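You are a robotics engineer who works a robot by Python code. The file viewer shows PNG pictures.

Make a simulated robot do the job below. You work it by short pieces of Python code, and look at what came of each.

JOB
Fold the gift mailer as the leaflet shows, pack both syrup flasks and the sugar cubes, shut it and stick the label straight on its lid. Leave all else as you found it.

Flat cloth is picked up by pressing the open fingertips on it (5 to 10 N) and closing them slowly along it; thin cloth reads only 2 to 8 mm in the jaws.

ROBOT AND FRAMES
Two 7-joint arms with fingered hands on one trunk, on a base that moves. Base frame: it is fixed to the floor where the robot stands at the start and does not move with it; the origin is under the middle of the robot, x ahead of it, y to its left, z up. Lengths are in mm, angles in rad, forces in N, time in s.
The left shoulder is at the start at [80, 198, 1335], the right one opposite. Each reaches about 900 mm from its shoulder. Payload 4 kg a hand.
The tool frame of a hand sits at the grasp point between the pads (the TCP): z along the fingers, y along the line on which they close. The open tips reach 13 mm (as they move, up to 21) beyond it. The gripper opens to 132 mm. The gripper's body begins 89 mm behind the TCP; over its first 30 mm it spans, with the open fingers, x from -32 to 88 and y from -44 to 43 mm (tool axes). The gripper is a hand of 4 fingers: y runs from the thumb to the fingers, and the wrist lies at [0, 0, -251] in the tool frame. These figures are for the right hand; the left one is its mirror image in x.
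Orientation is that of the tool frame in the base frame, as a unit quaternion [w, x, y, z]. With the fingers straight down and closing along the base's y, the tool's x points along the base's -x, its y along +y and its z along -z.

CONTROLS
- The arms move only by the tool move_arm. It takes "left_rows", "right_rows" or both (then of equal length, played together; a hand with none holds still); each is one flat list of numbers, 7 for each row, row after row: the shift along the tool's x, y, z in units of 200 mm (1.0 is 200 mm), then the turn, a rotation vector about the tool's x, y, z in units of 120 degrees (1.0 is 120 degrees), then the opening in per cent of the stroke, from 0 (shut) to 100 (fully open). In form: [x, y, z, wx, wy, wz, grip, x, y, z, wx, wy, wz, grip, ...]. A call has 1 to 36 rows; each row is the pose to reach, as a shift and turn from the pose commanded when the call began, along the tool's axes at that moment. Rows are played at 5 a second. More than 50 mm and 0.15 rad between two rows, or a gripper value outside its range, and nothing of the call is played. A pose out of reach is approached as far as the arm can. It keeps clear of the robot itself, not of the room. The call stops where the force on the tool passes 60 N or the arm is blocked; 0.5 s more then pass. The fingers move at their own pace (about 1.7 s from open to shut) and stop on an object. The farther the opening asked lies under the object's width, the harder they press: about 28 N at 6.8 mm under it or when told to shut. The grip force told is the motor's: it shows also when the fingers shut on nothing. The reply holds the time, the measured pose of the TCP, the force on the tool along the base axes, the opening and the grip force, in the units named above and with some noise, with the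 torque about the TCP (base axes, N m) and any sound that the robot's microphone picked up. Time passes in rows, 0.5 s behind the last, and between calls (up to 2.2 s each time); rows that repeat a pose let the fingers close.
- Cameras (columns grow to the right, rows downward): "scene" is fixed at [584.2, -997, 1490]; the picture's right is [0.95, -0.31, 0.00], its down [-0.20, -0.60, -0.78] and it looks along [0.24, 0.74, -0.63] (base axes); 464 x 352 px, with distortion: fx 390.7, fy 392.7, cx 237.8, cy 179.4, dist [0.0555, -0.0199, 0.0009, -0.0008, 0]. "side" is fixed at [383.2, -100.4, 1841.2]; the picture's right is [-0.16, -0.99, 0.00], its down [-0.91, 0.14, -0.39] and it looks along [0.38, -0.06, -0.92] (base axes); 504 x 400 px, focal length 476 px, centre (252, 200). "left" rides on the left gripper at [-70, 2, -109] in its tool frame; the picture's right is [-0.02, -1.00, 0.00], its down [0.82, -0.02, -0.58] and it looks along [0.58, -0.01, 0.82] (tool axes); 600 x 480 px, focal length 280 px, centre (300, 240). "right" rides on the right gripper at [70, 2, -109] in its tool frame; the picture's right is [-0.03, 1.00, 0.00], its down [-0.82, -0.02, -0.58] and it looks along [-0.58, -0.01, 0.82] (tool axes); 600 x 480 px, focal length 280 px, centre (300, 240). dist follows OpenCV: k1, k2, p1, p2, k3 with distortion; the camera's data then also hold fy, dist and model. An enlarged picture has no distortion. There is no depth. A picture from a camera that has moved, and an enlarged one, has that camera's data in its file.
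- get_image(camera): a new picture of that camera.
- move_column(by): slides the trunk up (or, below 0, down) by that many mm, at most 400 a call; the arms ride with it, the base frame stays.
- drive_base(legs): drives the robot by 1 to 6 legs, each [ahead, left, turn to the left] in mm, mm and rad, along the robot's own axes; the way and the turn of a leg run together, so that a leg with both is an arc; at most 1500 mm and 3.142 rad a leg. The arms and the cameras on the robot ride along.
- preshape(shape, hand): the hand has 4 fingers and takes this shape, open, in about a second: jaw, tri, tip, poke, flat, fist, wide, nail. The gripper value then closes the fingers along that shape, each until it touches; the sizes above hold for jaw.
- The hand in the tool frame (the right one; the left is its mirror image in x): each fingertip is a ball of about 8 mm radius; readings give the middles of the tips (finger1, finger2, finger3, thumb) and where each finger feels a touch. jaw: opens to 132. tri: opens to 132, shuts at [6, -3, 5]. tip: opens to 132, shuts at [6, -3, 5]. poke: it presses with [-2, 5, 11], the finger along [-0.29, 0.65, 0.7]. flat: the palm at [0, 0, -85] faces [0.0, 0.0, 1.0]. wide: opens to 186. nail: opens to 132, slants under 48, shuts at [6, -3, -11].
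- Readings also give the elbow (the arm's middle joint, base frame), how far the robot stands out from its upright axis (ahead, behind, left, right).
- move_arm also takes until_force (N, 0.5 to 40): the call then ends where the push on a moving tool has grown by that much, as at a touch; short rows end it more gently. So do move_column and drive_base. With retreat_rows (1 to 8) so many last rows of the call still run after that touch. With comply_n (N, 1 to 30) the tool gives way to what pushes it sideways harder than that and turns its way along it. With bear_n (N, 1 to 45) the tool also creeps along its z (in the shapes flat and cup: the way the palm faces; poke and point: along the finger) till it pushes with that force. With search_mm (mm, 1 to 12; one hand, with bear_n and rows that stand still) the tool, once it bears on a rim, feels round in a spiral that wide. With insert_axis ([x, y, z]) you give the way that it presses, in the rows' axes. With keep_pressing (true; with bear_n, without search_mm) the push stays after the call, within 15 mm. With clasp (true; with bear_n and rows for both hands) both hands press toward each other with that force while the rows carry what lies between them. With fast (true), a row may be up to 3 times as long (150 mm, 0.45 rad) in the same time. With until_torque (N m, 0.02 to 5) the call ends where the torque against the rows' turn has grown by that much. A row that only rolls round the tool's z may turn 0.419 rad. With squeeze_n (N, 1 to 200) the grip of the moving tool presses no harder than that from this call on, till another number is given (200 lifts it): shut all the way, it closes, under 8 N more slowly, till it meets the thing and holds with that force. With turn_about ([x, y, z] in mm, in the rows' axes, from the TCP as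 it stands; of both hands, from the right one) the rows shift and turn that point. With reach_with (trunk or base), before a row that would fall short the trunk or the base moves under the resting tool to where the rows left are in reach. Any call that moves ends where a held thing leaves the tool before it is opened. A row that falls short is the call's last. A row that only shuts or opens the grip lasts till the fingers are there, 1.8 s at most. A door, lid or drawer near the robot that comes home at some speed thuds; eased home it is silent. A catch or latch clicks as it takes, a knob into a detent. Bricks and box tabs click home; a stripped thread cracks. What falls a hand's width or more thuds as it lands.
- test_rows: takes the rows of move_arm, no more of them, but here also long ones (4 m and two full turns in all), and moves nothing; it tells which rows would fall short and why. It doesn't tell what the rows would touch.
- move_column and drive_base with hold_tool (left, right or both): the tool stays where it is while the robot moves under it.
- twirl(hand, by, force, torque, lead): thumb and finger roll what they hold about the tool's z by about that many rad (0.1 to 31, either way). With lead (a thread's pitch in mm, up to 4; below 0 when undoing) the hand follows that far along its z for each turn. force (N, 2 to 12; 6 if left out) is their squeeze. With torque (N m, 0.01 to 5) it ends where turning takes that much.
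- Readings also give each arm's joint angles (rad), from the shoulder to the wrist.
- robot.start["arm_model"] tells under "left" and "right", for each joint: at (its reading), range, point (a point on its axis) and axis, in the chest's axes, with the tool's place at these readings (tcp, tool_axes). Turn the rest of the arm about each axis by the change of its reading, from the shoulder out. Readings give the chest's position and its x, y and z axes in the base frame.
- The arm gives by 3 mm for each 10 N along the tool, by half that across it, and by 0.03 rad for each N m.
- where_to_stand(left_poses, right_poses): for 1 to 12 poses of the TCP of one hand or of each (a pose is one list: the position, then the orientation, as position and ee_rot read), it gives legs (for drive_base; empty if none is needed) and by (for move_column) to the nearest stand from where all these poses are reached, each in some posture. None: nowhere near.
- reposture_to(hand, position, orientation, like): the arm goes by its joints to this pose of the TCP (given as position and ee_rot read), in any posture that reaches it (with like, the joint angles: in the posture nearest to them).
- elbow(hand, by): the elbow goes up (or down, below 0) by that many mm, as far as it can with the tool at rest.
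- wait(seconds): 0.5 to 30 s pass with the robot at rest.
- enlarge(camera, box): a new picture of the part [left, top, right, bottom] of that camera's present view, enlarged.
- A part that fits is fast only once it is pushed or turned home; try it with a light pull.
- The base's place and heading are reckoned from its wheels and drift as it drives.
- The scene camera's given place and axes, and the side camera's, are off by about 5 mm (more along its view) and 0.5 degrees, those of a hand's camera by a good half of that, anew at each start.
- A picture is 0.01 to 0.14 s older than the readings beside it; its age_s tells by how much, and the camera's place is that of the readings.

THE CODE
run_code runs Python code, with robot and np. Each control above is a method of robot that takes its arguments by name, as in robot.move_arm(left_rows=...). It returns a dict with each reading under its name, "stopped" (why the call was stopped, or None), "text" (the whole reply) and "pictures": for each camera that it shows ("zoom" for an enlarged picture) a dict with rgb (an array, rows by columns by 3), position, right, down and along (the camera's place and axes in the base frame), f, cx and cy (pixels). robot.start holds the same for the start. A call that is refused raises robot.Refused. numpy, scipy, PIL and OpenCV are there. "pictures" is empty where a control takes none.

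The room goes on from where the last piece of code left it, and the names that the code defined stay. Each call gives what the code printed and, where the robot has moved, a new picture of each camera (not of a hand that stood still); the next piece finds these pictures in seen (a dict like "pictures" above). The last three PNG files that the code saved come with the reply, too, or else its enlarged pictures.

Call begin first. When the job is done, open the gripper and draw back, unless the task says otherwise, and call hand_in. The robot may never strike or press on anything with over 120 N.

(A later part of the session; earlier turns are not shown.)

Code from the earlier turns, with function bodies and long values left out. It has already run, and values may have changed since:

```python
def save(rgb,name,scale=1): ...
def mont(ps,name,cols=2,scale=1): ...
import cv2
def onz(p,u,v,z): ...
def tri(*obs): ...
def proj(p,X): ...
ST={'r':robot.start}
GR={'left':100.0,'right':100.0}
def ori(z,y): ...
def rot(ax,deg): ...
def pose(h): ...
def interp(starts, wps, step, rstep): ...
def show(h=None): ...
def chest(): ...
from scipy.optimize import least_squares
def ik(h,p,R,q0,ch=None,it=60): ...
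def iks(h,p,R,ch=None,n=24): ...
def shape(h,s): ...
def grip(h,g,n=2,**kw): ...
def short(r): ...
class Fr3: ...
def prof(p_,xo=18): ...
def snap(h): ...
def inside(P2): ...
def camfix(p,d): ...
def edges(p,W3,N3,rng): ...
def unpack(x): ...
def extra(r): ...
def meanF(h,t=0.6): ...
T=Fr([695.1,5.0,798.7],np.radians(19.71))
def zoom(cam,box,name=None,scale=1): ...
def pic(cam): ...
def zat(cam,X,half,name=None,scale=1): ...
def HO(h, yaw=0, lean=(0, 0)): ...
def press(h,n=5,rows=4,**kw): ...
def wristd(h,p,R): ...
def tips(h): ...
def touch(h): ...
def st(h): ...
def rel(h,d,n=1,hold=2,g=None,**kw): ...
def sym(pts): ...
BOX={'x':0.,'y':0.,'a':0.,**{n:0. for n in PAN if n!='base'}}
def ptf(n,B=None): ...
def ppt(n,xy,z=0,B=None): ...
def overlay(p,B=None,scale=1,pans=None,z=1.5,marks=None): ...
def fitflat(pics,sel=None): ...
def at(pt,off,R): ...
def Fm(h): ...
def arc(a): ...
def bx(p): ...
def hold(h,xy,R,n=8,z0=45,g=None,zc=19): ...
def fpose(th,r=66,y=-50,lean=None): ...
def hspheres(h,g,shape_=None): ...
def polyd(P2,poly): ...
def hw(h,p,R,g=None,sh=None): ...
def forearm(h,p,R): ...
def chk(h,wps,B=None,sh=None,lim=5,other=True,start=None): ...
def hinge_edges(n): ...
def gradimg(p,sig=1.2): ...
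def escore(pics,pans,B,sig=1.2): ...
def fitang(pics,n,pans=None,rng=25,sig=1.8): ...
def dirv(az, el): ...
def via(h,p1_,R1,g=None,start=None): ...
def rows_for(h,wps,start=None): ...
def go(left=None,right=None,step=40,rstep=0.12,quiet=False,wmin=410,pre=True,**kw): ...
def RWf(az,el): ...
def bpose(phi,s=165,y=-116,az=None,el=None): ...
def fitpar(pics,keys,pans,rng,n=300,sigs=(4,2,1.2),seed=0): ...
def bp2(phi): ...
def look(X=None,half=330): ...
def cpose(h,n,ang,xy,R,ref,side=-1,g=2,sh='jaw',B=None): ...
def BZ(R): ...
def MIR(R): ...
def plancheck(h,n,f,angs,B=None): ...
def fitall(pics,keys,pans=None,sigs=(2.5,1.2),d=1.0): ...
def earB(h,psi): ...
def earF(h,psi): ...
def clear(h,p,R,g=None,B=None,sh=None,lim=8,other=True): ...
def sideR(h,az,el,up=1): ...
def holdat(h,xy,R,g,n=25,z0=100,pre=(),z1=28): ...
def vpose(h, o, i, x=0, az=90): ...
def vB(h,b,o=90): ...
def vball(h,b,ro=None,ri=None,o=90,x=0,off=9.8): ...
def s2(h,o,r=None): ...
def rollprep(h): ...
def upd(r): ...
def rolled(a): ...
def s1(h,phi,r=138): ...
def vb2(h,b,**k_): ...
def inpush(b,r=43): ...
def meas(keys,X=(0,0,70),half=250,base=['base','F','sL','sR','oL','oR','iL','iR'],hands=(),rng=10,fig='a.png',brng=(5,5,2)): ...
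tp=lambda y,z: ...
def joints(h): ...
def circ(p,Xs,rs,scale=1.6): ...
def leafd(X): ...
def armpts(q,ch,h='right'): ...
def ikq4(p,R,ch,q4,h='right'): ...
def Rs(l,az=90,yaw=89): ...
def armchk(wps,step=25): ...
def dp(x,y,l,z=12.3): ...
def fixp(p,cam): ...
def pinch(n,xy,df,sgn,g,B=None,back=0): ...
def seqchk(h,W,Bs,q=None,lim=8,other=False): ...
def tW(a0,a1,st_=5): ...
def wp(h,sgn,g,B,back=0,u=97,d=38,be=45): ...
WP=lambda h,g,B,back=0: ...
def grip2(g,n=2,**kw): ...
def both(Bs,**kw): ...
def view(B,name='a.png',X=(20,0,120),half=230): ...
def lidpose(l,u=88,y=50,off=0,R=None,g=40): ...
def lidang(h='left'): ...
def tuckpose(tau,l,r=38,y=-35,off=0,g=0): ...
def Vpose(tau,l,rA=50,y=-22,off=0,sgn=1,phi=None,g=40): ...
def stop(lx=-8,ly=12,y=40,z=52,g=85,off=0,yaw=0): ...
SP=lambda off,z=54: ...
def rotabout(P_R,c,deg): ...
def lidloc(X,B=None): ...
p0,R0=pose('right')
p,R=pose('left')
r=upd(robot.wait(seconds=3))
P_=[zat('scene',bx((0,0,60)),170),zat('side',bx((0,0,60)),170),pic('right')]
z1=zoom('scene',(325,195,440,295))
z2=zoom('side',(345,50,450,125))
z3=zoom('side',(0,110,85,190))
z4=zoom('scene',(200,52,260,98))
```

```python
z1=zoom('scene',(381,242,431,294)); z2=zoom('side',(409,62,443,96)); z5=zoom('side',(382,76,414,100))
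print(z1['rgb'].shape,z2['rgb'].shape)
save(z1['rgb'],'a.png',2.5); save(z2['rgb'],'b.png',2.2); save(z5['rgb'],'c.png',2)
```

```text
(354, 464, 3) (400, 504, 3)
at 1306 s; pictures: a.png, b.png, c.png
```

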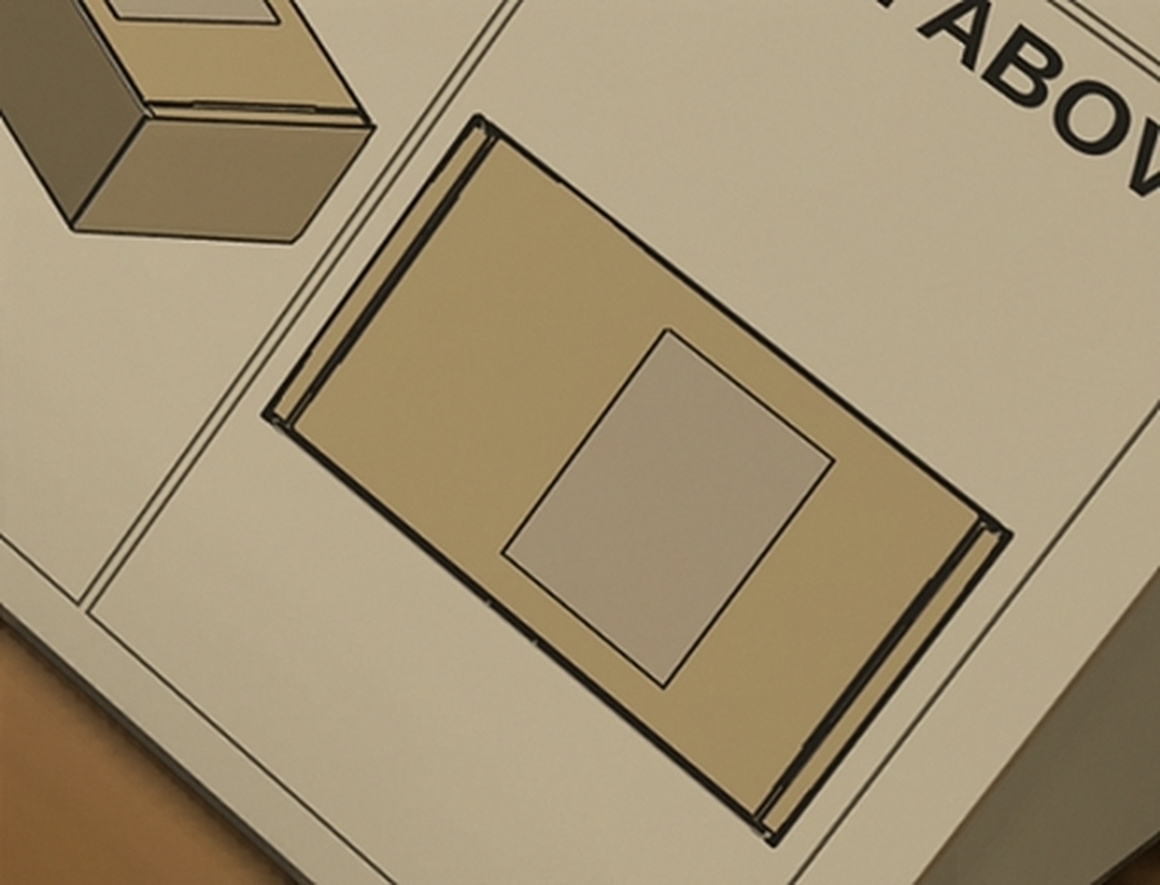

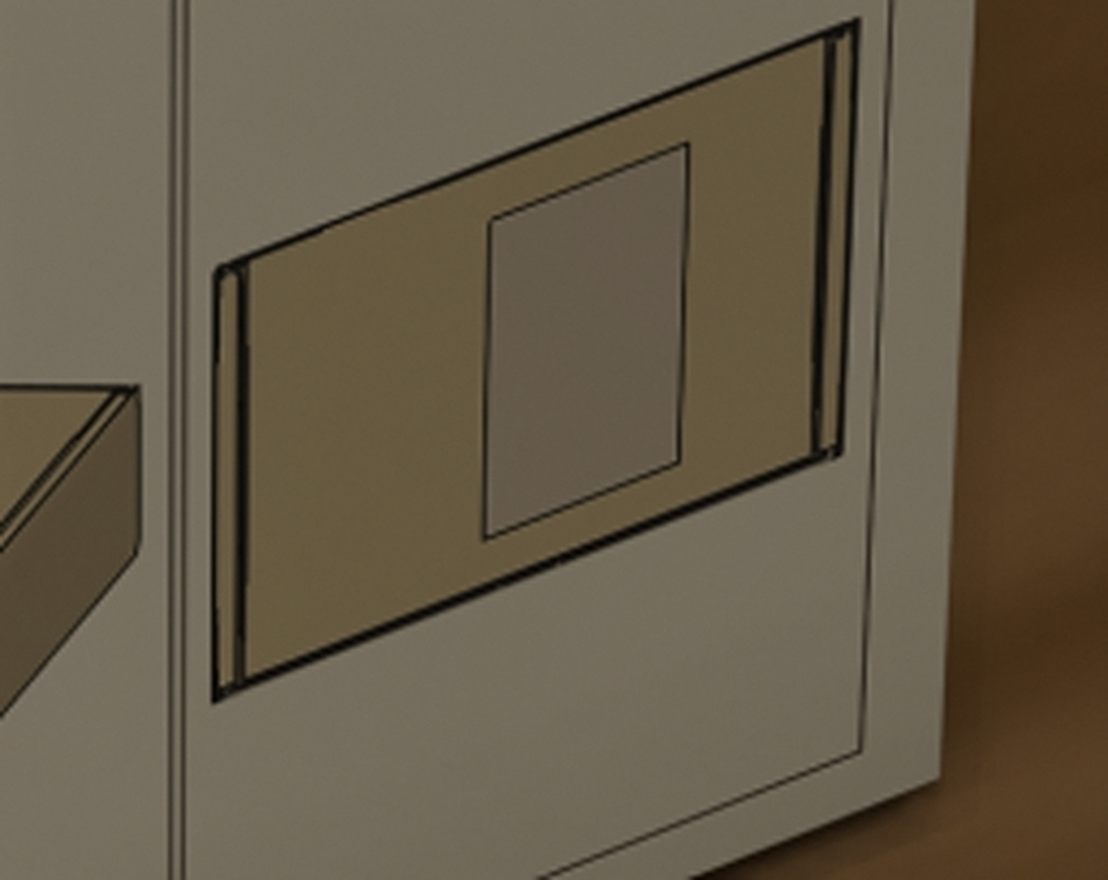

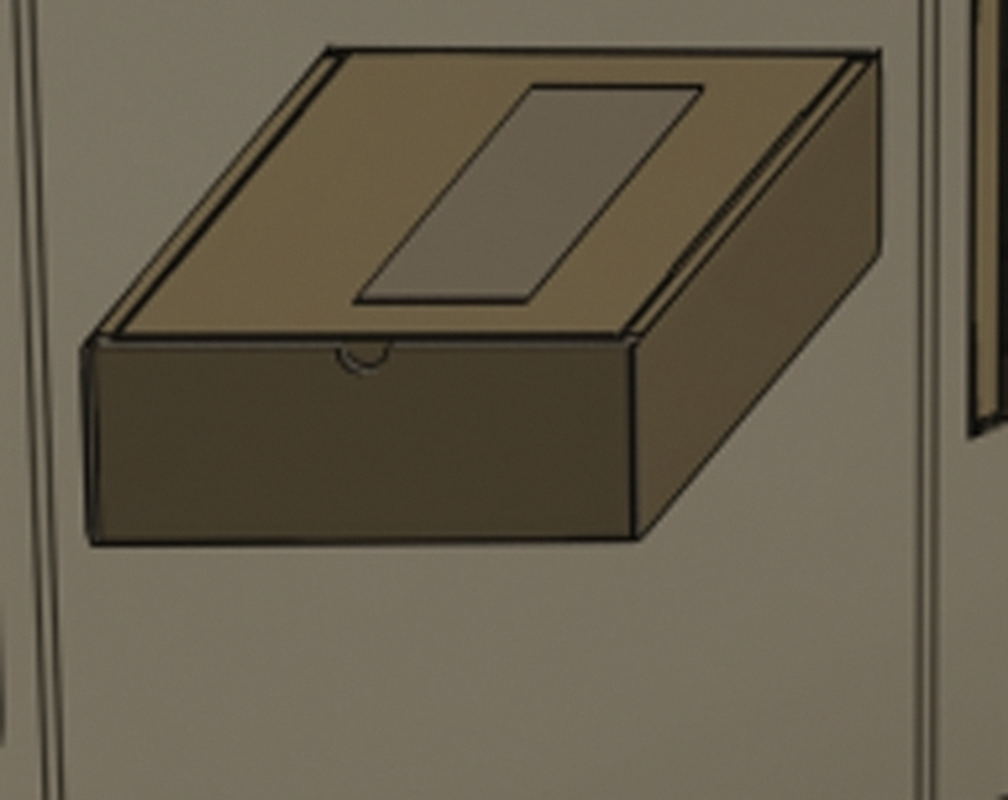

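```python
dst=np.float32([[78,121],[78,-121],[-78,-121],[-78,121]])
for src,lab in (([[478,116],[1012,535],[773,846],[263,414]],[[668,329],[833,461],[664,688],[502,552]]),([[216,268],[859,19],[842,453],[214,702]],[[490,221],[689,144],[679,462],[484,540]])):
    H=cv2.getPerspectiveTransform(np.float32(src),dst); L=cv2.perspectiveTransform(np.float32([lab]),H)[0]; print(L.round(1),L.mean(0))
k=1.7
A_=[(26,917),(298,820),(404,1155),(122,1260)]; B_=[(1290,799),(1436,888),(1094,986),(954,888)]
LC=[]
for (u,v),(u2,v2) in zip(A_,B_):
    X,e=tri((z3,u/k,v/k-400),(z4,u2/k-504,v2/k-400)); LC.append(T.l(X)); print(T.l(X).round(1),e)
LC=np.array(LC); print([np.linalg.norm(LC[i]-LC[(i+1)%4]).round(1) for i in range(4)])
for (u,v),(u2,v2) in (((424,1063),(1195,982)),((56,1195),(1007,858))):
    X,e=tri((z3,u/k,v/k-400),(z4,u2/k-504,v2/k-400)); print('bar',T.l(X).round(1),e)
print(T.l(onz(z3,545/k,1150/k-400,798.7)),T.l(onz(z3,145/k,1302/k-400,798.7)),T.l(onz(z4,1243/k-504,1226/k-400,798.7)))
```

```text
[[ 57.5  17.4]
 [ 57.1 -57.4]
 [-57.4 -58. ]
 [-57.3  17.6]] [ -0.  -20.1]
[[ 57.   18.3]
 [ 56.9 -57.1]
 [-57.3 -56.9]
 [-57.7  18.2]] [ -0.3 -19.4]
[440.9 244.4  74.4] [0.5, 0.5]
[435.  169.3  74.6] [0.7, 0.7]
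[322.5 178.1  73.9] [0.4, 0.4]
[328.1 253.3  74.4] [0.4, 0.4]
[np.float64(75.3), np.float64(112.9), np.float64(75.4), np.float64(113.2)]
bar [346.7 164.3  73.3] [0.3, 0.3]
bar [354.2 263.2  73.5] [0.6, 0.6]
[353.9 155.4   0. ] [362.2 270.9   0. ] [356.6 156.5   0. ]
at 1306 s; pictures: none, as the robot has not moved
```

```python
BOX.update(lid=94,tuck=86)
go(left=(np.array([-150,255,150.]),HO('left',0),30),quiet=True)
r=upd(robot.drive_base(legs=[[0,136,0],[222,0,0]])); extra(r); show(); print(chest()[0],r['stopped'])
LA=dirv(-4.5,0) if False else np.array([np.cos(np.radians(-4.5)),np.sin(np.radians(-4.5)),0])
def Rlab(th,sgn=1,az=-4.5):
    a=np.radians(az); t=np.radians(th); z=np.array([np.cos(a)*np.cos(t),np.sin(a)*np.cos(t),-np.sin(t)]); return ori(z,[0,0,sgn])
NE=np.array([325.3,215.7,74.2])
for sgn in (1,-1):
  for cz in (496,450):
    R=Rlab(8,sgn); p=NE+LA*6
    ch=(np.array([*chest()[0][:2],cz]),chest()[1])
    for q,m in iks('right',p,R,ch,n=16):
        A,ra,J=armpts(q,ch); print(sgn,cz,'cam side',R[:,0].round(1),np.round(q,2).tolist(),round(m,2),round(np.linalg.norm(J[5]-J[1])),J[2:6].round().tolist())
```

```text
Traceback (most recent call last):
  File "code188", line 2, in <module>
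    go(left=(np.array([-150,255,150.]),HO('left',0),30),quiet=True)
    ~~^^^^^^^^^^^^^^^^^^^^^^^^^^^^^^^^^^^^^^^^^^^^^^^^^^^^^^^^^^^^^
  File "code43", line 22, in go
    if min(d)<min(wmin,d0-3): raise RuntimeError(f'{h} wrist too near {min(d):.0f}')
                              ^^^^^^^^^^^^^^^^^^^^^^^^^^^^^^^^^^^^^^^^^^^^^^^^^^^^^^
RuntimeError: left wrist too near 396
at 1306 s; pictures: none, as the robot has not moved
```

```python
go(left=(np.array([-120,270,145.]),HO('left',0),30),quiet=True)
r=upd(robot.drive_base(legs=[[0,136,0],[222,0,0]])); extra(r); show(); print(chest()[0],r['stopped'])
LA=np.array([np.cos(np.radians(-4.5)),np.sin(np.radians(-4.5)),0])
def Rlab(th,sgn=1,az=-4.5):
    a=np.radians(az); t=np.radians(th); z=np.array([np.cos(a)*np.cos(t),np.sin(a)*np.cos(t),-np.sin(t)]); return ori(z,[0,0,sgn])
NE=np.array([325.3,215.7,74.2])
for sgn in (1,-1):
  for cz in (496,450):
    R=Rlab(8,sgn); p=NE+LA*6
    ch=(np.array([*chest()[0][:2],cz]),chest()[1])
    for q,m in iks('right',p,R,ch,n=16):
        A,ra,J=armpts(q,ch); print(sgn,cz,'cam side',R[:,0].round(1),np.round(q,2).tolist(),round(m,2),round(np.linalg.norm(J[5]-J[1])),J[2:6].round().tolist())
```

```text
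L [104.9 403.8 144.5] z [-0.0, 0.0, -1.0] y [0.0, -1.0, -0.0] F [-1.2  0.4  0.2] w 39.5 gf 0.0 q [0.2, -0.3, 1.63, 0.61, 1.0, -2.52, -0.76]
R [164.4 -78.7 134.5] z [0.04, 0.01, -1.0] y [-0.99, -0.11, -0.04] F [ 0.5  0.9 -1.2] w 53.4 gf 0.0 q [0.01, 0.04, 1.14, 0.83, 1.06, -2.58, -2.22]
[-388.6  129.4  486.5] None
1 496 cam side [0.1 1.  0. ] [-0.67, 0.6, 0.06, 0.58, 1.17, 0.86, -1.44] 0.51 632 [[-239.0, -12.0, 357.0], [-135.0, 67.0, 245.0], [-72.0, 116.0, 179.0], [83.0, 235.0, 109.0]]
1 496 cam side [0.1 1.  0. ] [-0.67, 0.61, 0.02, 0.61, -1.51, -0.86, 2.14] 0.48 632 [[-238.0, -11.0, 358.0], [-136.0, 66.0, 243.0], [-72.0, 115.0, 177.0], [83.0, 235.0, 109.0]]
1 450 cam side [0.1 1.  0. ] [-0.67, 0.41, 0.29, 0.71, -1.32, -0.84, 1.87] 0.67 605 [[-260.0, -28.0, 296.0], [-152.0, 55.0, 192.0], [-80.0, 110.0, 141.0], [83.0, 235.0, 109.0]]
1 450 cam side [0.1 1.  0. ] [-0.67, 0.4, 0.36, 0.65, 1.37, 0.84, -1.69] 0.61 605 [[-262.0, -30.0, 295.0], [-150.0, 56.0, 197.0], [-79.0, 110.0, 145.0], [83.0, 235.0, 109.0]]
-1 496 cam side [-0.1 -1.   0. ] [-0.67, 0.6, 0.04, 0.59, -1.52, -0.86, -1.0] 0.5 632 [[-238.0, -12.0, 357.0], [-136.0, 67.0, 244.0], [-72.0, 116.0, 178.0], [83.0, 235.0, 109.0]]
-1 496 cam side [-0.1 -1.   0. ] [-0.67, 0.6, 0.04, 0.59, 1.18, 0.86, 1.7] 0.5 632 [[-238.0, -12.0, 357.0], [-136.0, 67.0, 245.0], [-72.0, 116.0, 178.0], [83.0, 235.0, 109.0]]
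-1 450 cam side [-0.1 -1.   0. ] [-0.67, 0.44, 0.23, 0.76, -1.3, -0.84, -1.29] 0.69 605 [[-257.0, -27.0, 298.0], [-152.0, 54.0, 188.0], [-80.0, 110.0, 139.0], [83.0, 235.0, 109.0]]
-1 450 cam side [-0.1 -1.   0. ] [-0.67, 0.41, 0.33, 0.68, 1.38, 0.84, 1.44] 0.64 605 [[-261.0, -29.0, 296.0], [-151.0, 55.0, 194.0], [-79.0, 110.0, 143.0], [83.0, 235.0, 109.0]]
at 1311 s; pictures: scene, right, left, side
```

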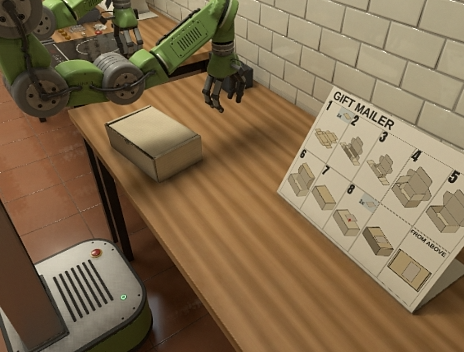

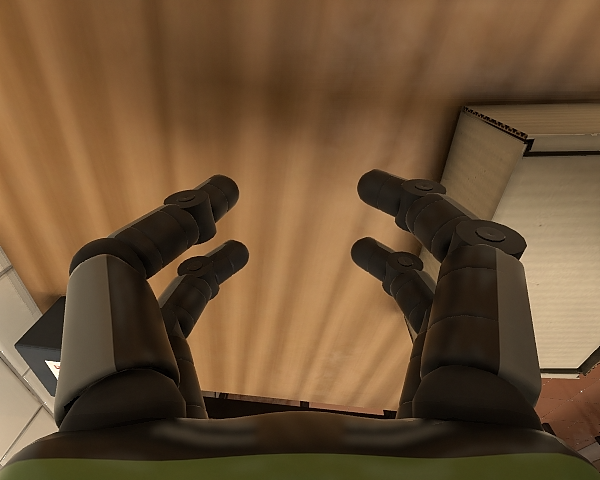

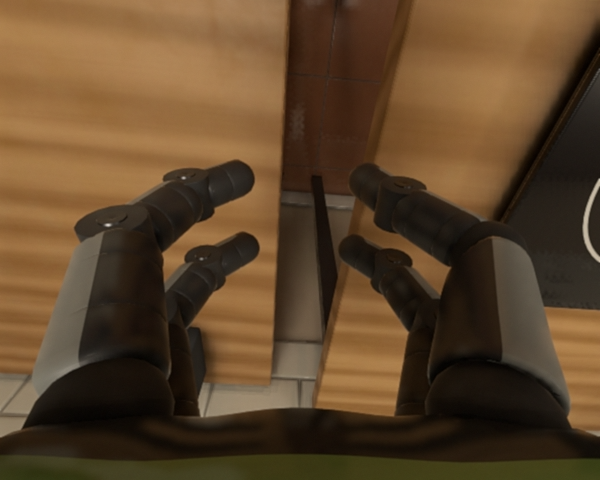

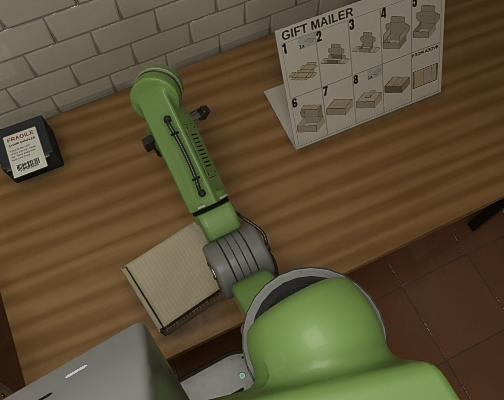

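```python
def boxd(X):
    L=(np.atleast_2d(X)-[BOX['x'],BOX['y'],0])@rot('z',BOX['a']); return np.linalg.norm(np.maximum(0,np.maximum(np.array([-84,-124,0])-L,L-np.array([84,124,87]))),axis=1)
def armchk2(wps,step=25,h='right'):
    seg=interp({h:(*pose(h),GR[h])},{h:wps},step,0.15)[h]; q=np.array(ST['r'][h+'_joint angles']); ch=chest(); o=[]
    for p,R,g in seg:
        q,e,mg=ik(h,p,R,q,it=15); A,ra,J=armpts(q,ch,h); ra[-3:]=55; Xh,rh,nm=hw(h,p,R,g)
        o.append((e,mg,np.linalg.norm(J[5]-J[1]),(boxd(A)-ra).min(),(boxd(Xh)-rh).min(),(A[:,2]-ra).min(),(Xh[:,2]-rh).min(),abs(q[5])))
    o=np.array(o); print('ikerr %.1f margin %.2f wd %.0f..%.0f box arm %.0f hand %.0f table arm %.0f hand %.0f q6min %.2f'%(o[:,0].max(),o[:,1].min(),o[:,2].min(),o[:,2].max(),*o[:,3:8].min(0)),np.round(q,2))
RP=Rlab(6,-1)
w=[(np.array([200,60,140.]),pose('right')[1],30)]
w+=via('right',(285,205,140),RP,28,start=w[0][:2])+[(NE-LA*35+[0,0,0.5],RP,28)]
chk('right',w,lim=12); armchk2(w)
```

```text
ikerr 0.0 margin 0.32 wd 469..607 box arm 13 hand 59 table arm 47 hand 19 q6min 0.91 [-0.7  0.4  0.2  0.8 -1.4 -0.9 -1.1]
at 1311 s; pictures: none, as the robot has not moved
```

```python
go(right=w[:-1],step=30)
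def realclr():
    A,ra,J=armpts(ST['r']['right_joint angles'],chest()); ra[-3:]=55; d=boxd(A)-ra; print('arm-box',d.min().round(),d.argmin(),chest()[0].round())
realclr()
pre=(NE-LA*24+[0,0,0.5],RP,28); armchk2([(pre[0]+[-8,0,25],RP,28),pre])
```

```text
R [285.3 204.9 140. ] z [0.99, -0.08, -0.1] y [-0.1, 0.01, -0.99] F [-0.5 -0.6 -0.2] w 37.2 gf 0.1 q [-0.71, 0.22, 0.29, 1.09, -1.16, -0.91, -1.47]
arm-box 32.0 4 [-390.  131.  488.]
ikerr 0.0 margin 0.55 wd 576..614 box arm 16 hand 60 table arm 47 hand 19 q6min 0.90 [-0.7  0.5  0.1  0.8 -1.4 -0.9 -1.1]
at 1315 s; pictures: scene, right, side
```

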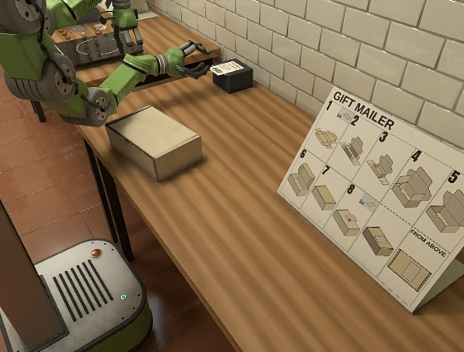

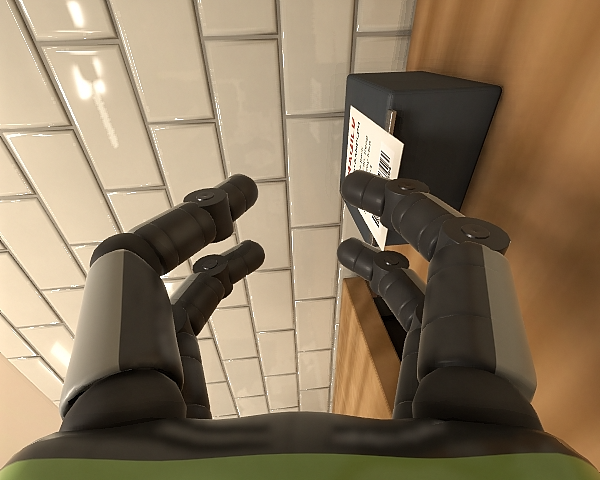

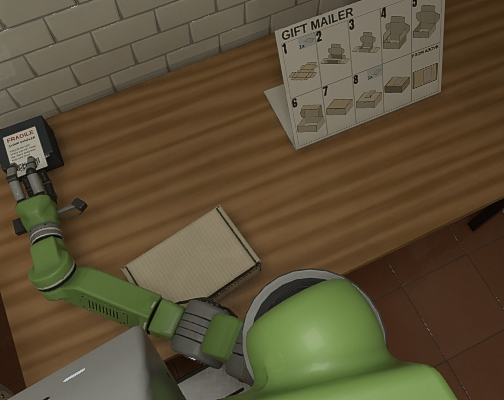

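```python
zz=zoom('right',(320,90,460,260)); save(zz['rgb'],'b.png',1.5); pA=pic('right')
RP=Rlab(8,-1)
go(right=(np.array([298,217,100.]),RP,28),step=12); realclr()
r=upd(robot.elbow(hand='right',by=25)); extra(r); show('right'); realclr()
pB=pic('right'); mont([overlay(pA,pans=['base'],marks=list(LC)),overlay(pB,pans=['base'],marks=list(LC))],'a.png',2,1.5)
```

```text
R [298.8 217.5 100.4] z [0.99, -0.08, -0.13] y [-0.13, 0.01, -0.99] F [-0.1  0.5 -0.1] w 37.2 gf 0.0 q [-0.71, 0.36, 0.18, 0.92, -1.26, -0.9, -1.31]
arm-box 26.0 7 [-389.  132.  488.]
R [299.1 216.8  99.9] z [0.99, -0.08, -0.14] y [-0.14, 0.01, -0.99] F [-0.9 -0.5 -0.5] w 37.2 gf 0.0 q [-0.71, 0.38, 0.17, 0.84, -1.32, -0.89, -1.22]
arm-box 37.0 8 [-389.  132.  504.]
at 1317 s; pictures: scene, right, side, b.png, a.png
```

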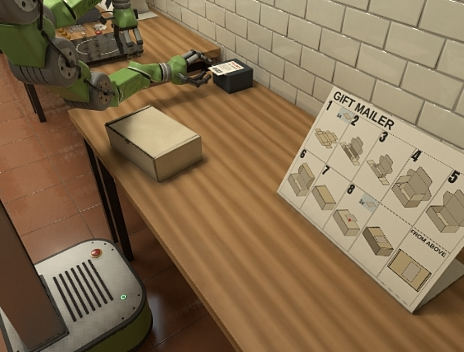

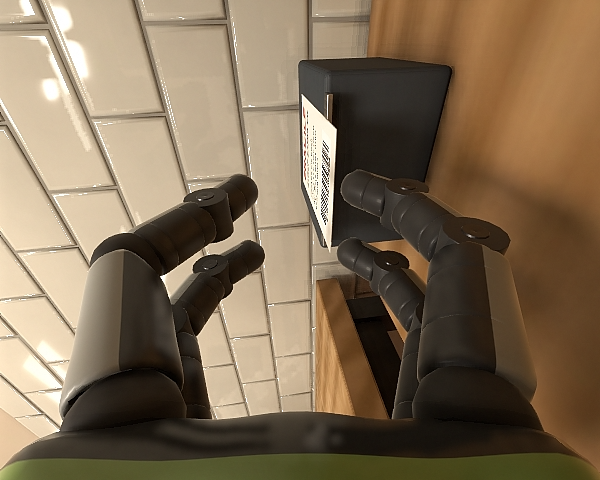

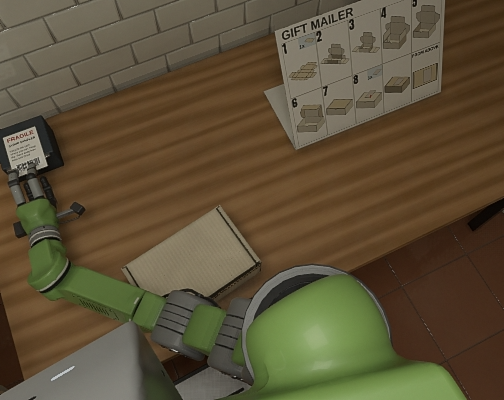

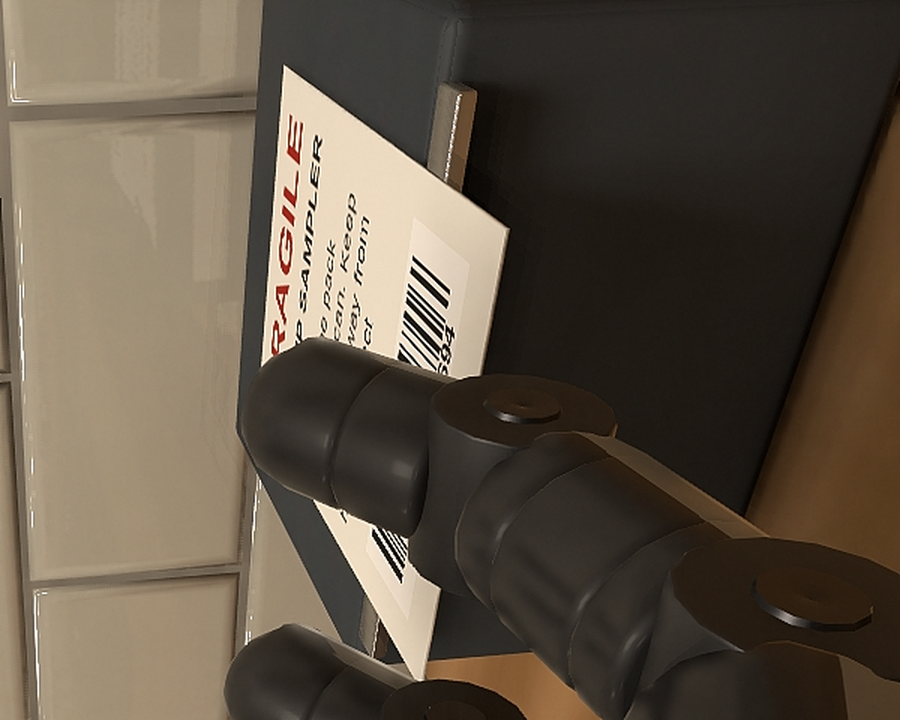

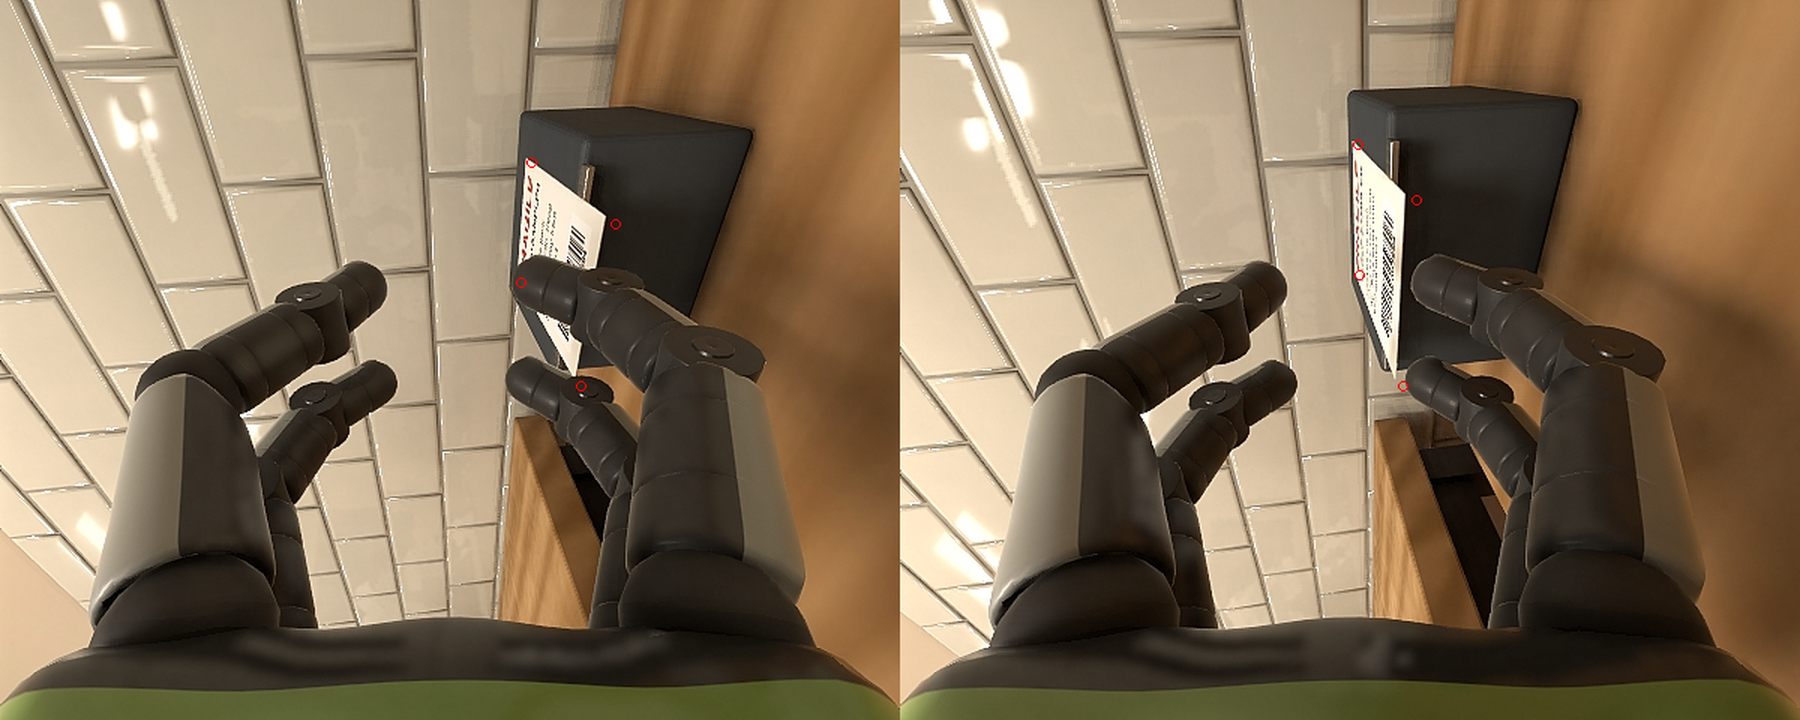

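```python
obs=[(pA,2,606,215),(pA,3,576,376),(pA,1,527,158),(pB,2,505,193),(pB,3,496,378),(pB,1,454,143)]
def fres(x): return np.concatenate([proj(p,T.w(rot('z',x[3])@(LC[i]-NE)+NE+x[:3]))[0]-((np.array([u,v])+.5)/1.5-.5) for p,i,u,v in obs]+[[x[3]*0.5]])
s=least_squares(fres,np.zeros(4)); print(s.x,np.abs(s.fun).max())
NE2=NE+s.x[:3]
RP=Rlab(7,-1)
go(right=(NE2-LA*22+[0,0,3],RP,28),step=6); realclr()
pC=pic('right'); zz=zoom('right',(220,90,390,290)); mont([overlay(pC,pans=['base'],marks=list(LC+s.x[:3])),zz],'a.png',2,1.5)
```

```text
[ 5.2 -1.9  2.   0.3] 1.2904556678522994
R [309.1 215.   79.3] z [0.99, -0.08, -0.12] y [-0.12, 0.01, -0.99] F [-0.1 -0.5 -1.1] w 37.2 gf 0.0 q [-0.7, 0.49, 0.07, 0.73, -1.46, -0.89, -1.05]
arm-box 30.0 9 [-389.  132.  504.]
at 1319 s; pictures: scene, right, side, a.png
```

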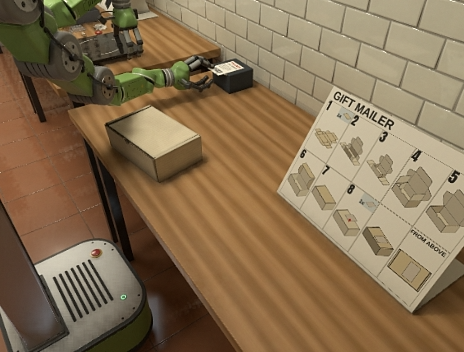

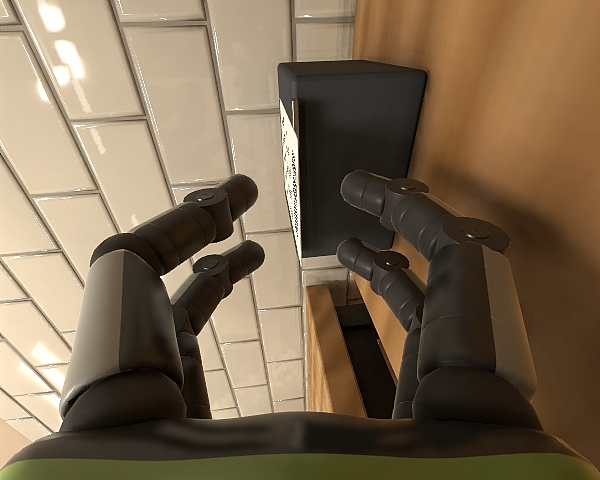

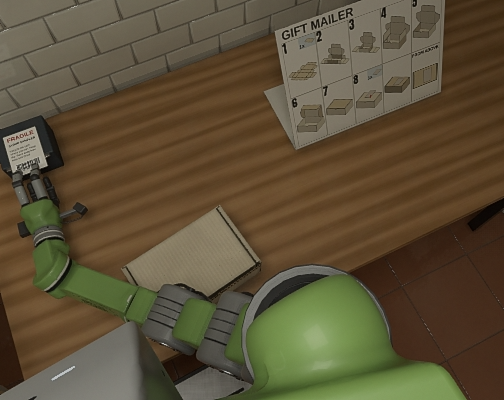

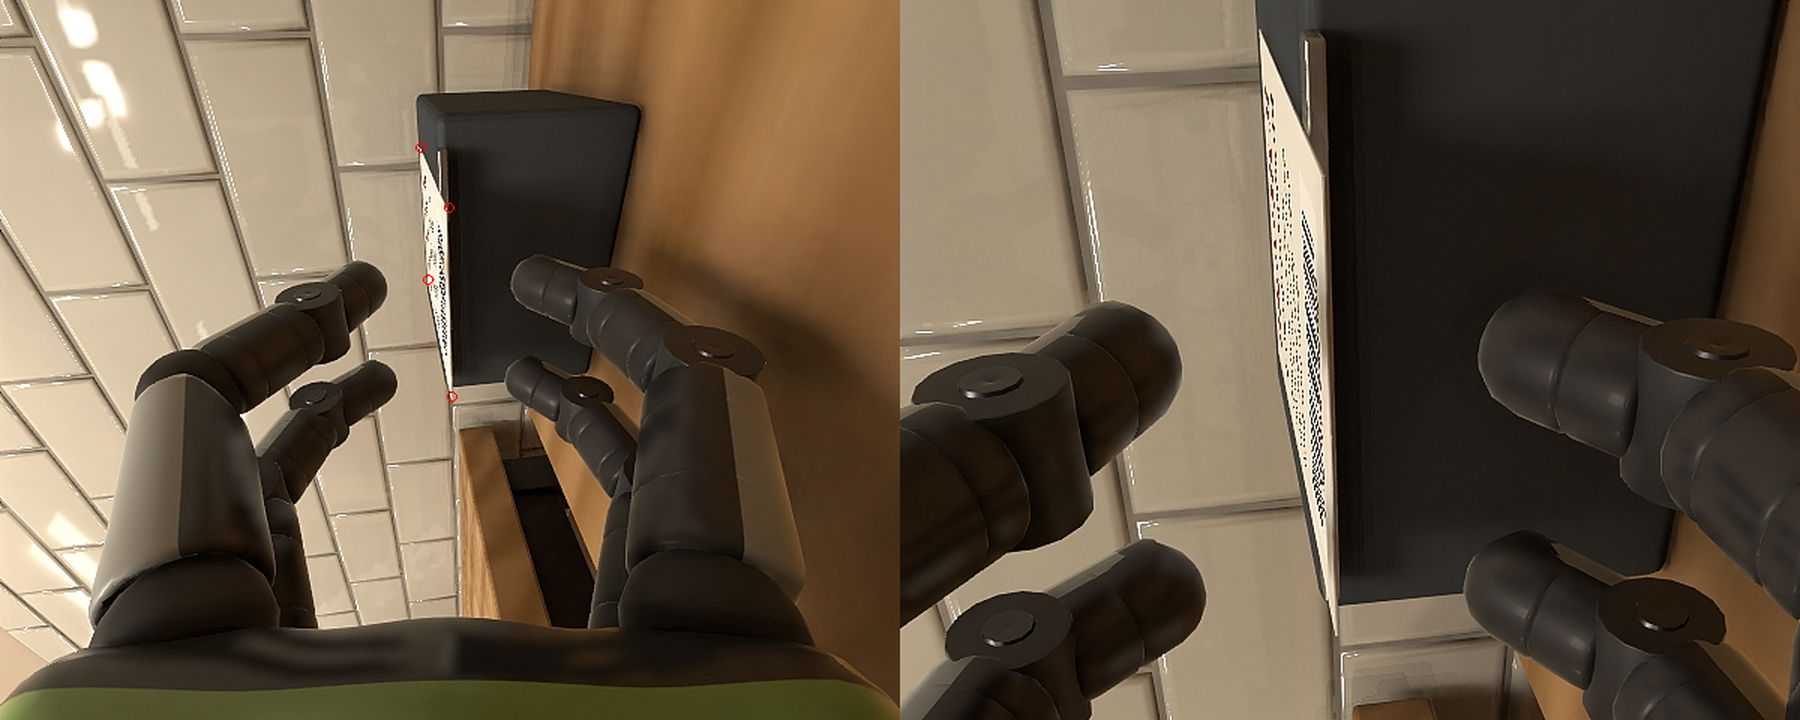

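```python
RP=Rlab(5,-1)
pp=NE2+LA*6+[0,0,0.6]
print(np.linalg.norm(pp-251*RP[:,2]-joints('right')[1]))
go(right=(pp,RP,20),step=4,until_force=3); realclr()
print(tips('right').round(1))
pD=pic('right'); zs=zoom('side',(0,125,70,195))
mont([overlay(pD,pans=['base'],marks=list(LC+s.x[:3])),zs],'a.png',2,1.5)
```

```text
644.3997954999005
R [334.5 212.5  77.6] z [0.99, -0.08, -0.09] y [-0.09, 0.0, -1.0] F [0.7 1.1 0. ] w 26.6 gf 0.0 q [-0.66, 0.74, -0.1, 0.49, -1.68, -0.91, -0.78]
arm-box 38.0 11 [-388.  132.  504.]
[[335.8 194.2  56.5]
 [338.8 230.   55.6]
 [343.4 230.3  98.1]
 [339.8 192.5  98.8]]
at 1321 s; pictures: scene, right, side, a.png
```

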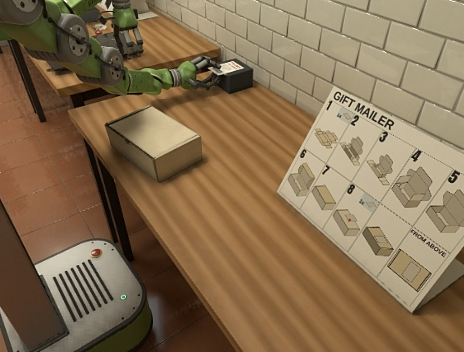

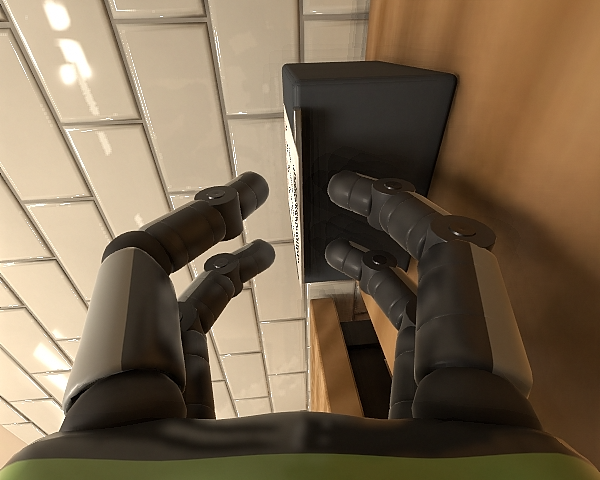

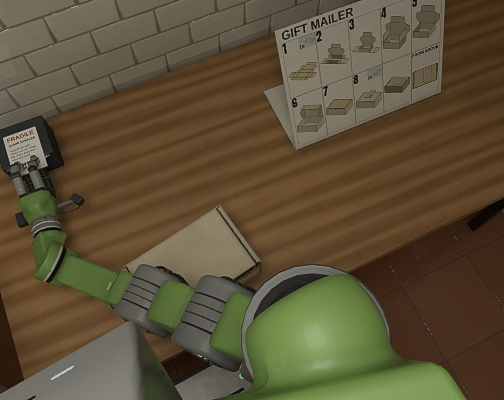

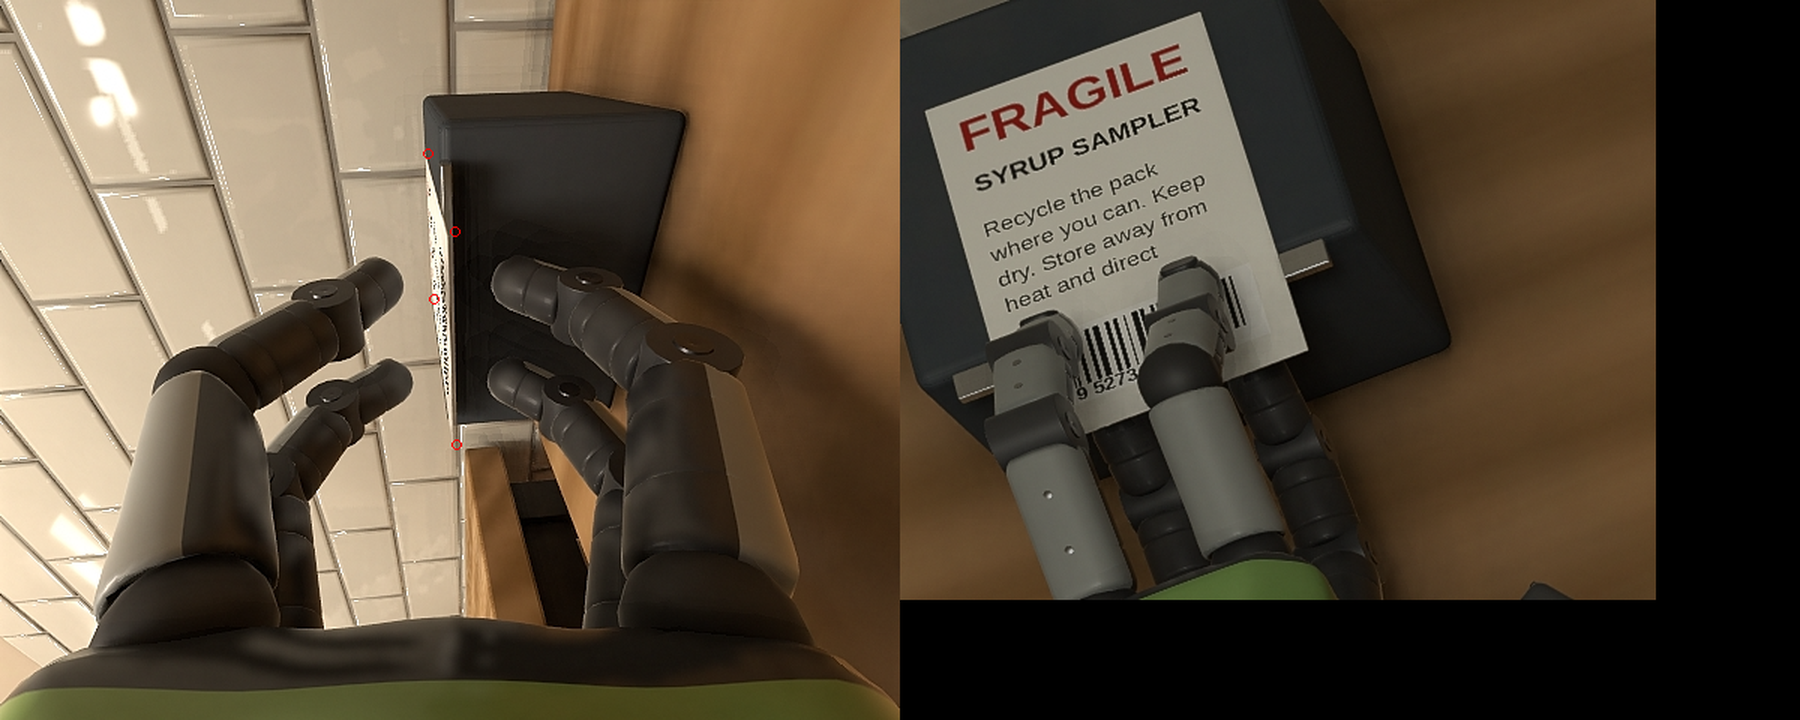

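```python
grip('right',6,2); grip('right',0,3,squeeze_n=7); show('right'); print(touch('right'))
grip('right',0,2,squeeze_n=14); print(touch('right'),meanF('right'))
p,R=pose('right')
r=go(right=(p+[-1,0,6],R),step=1.5,until_force=8); print(meanF('right'),touch('right'))
pD=pic('right'); zs=zoom('scene',(195,50,260,100))
mont([pD,zs],'a.png',2,1.5)
```

```text
R [334.7 212.3  77.9] z [0.99, -0.08, -0.09] y [-0.09, 0.01, -1.0] F [0.4 0.1 0.1] w 0.0 gf 7.0 q [-0.66, 0.73, -0.1, 0.5, -1.68, -0.91, -0.78]
[[17.9, 0.0, 3.7], [-18.6, 0.2, 5.1], [-17.9, -1.4, 4.5], [18.5, 0.4, 5.3]]
[[18.3, -0.2, 4.3], [-18.0, 0.3, 3.5], [-17.9, -0.9, 4.6], [18.3, 0.7, 4.9]] [-0.2  0.1  0.3]
R [333.5 212.7  84.1] z [0.99, -0.08, -0.09] y [-0.09, 0.01, -1.0] F [0.7 0.3 0. ] w 0.0 gf 13.6 q [-0.67, 0.66, -0.04, 0.57, -1.62, -0.89, -0.87]
[-0.3 -0.1  0. ] [[18.0, -0.2, 3.6], [-18.5, -0.4, 3.6], [-18.4, -1.2, 4.8], [19.1, -0.8, 5.1]]
at 1327 s; pictures: scene, right, side, a.png
```

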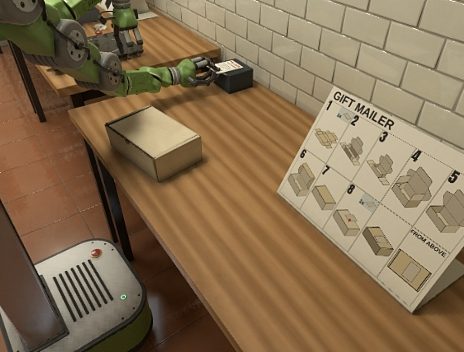

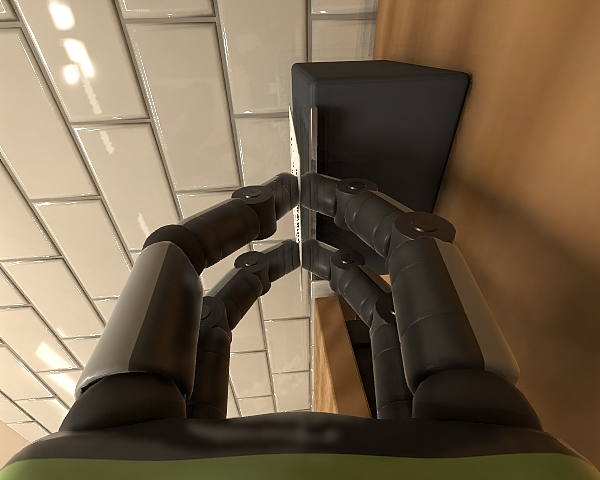

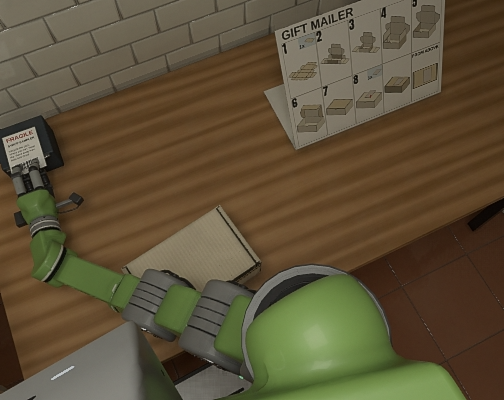

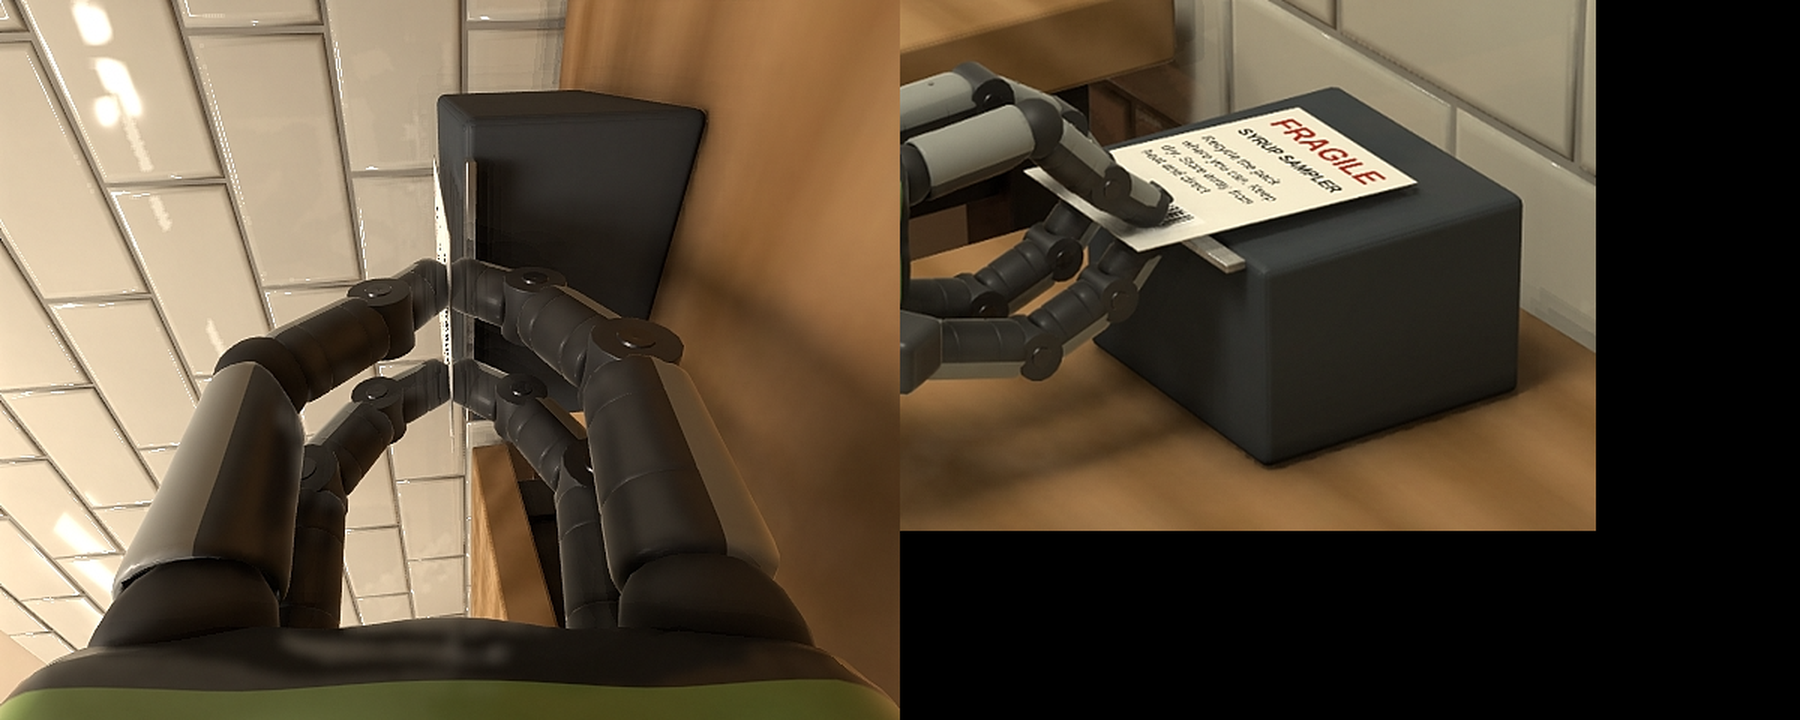

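```python
p,R=pose('right')
w=[(p+[-6,0,30],R,0),(np.array([310,213,175.]),Rlab(8,-1),0)]
armchk2(w); go(right=w,step=12); realclr()
r=upd(robot.drive_base(legs=[[-262,0,0],[0,-215,0]])); extra(r); show(); print(chest()[0],r['stopped'],touch('right')); realclr()
```

```text
ikerr 0.0 margin 0.51 wd 563..625 box arm 38 hand 69 table arm 68 hand 54 q6min 0.85 [-0.7  0.2  0.4  0.9 -1.1 -0.9 -1.6]
R [311.  214.3 175.1] z [0.99, -0.08, -0.13] y [-0.13, 0.01, -0.99] F [-0.4  0.7 -0.1] w 0.0 gf 14.2 q [-0.7, 0.27, 0.39, 0.96, -1.09, -0.9, -1.54]
arm-box 70.0 3 [-389.  132.  504.]
L [-162.   203.4  144.9] z [-0.0, 0.0, -1.0] y [0.01, -1.0, -0.0] F [-0.4 -0.3  0.8] w 39.5 gf 0.1 q [0.2, -0.3, 1.55, 0.68, 0.98, -2.5, -0.77]
R [ 45.2  16.2 175.1] z [0.99, -0.07, -0.13] y [-0.13, 0.01, -0.99] F [ 0.8 -0.5  0.2] w 0.0 gf 14.4 q [-0.69, 0.27, 0.39, 0.96, -1.09, -0.9, -1.54]
[-655.1  -72.4  503.4] None [[18.5, 1.4, 4.5], [-17.0, 0.0, 4.2], [-19.5, -0.5, 5.3], [17.9, -0.2, 3.8]]
arm-box 89.0 16 [-655.  -72.  503.]
at 1334 s; pictures: scene, right, left, side
```

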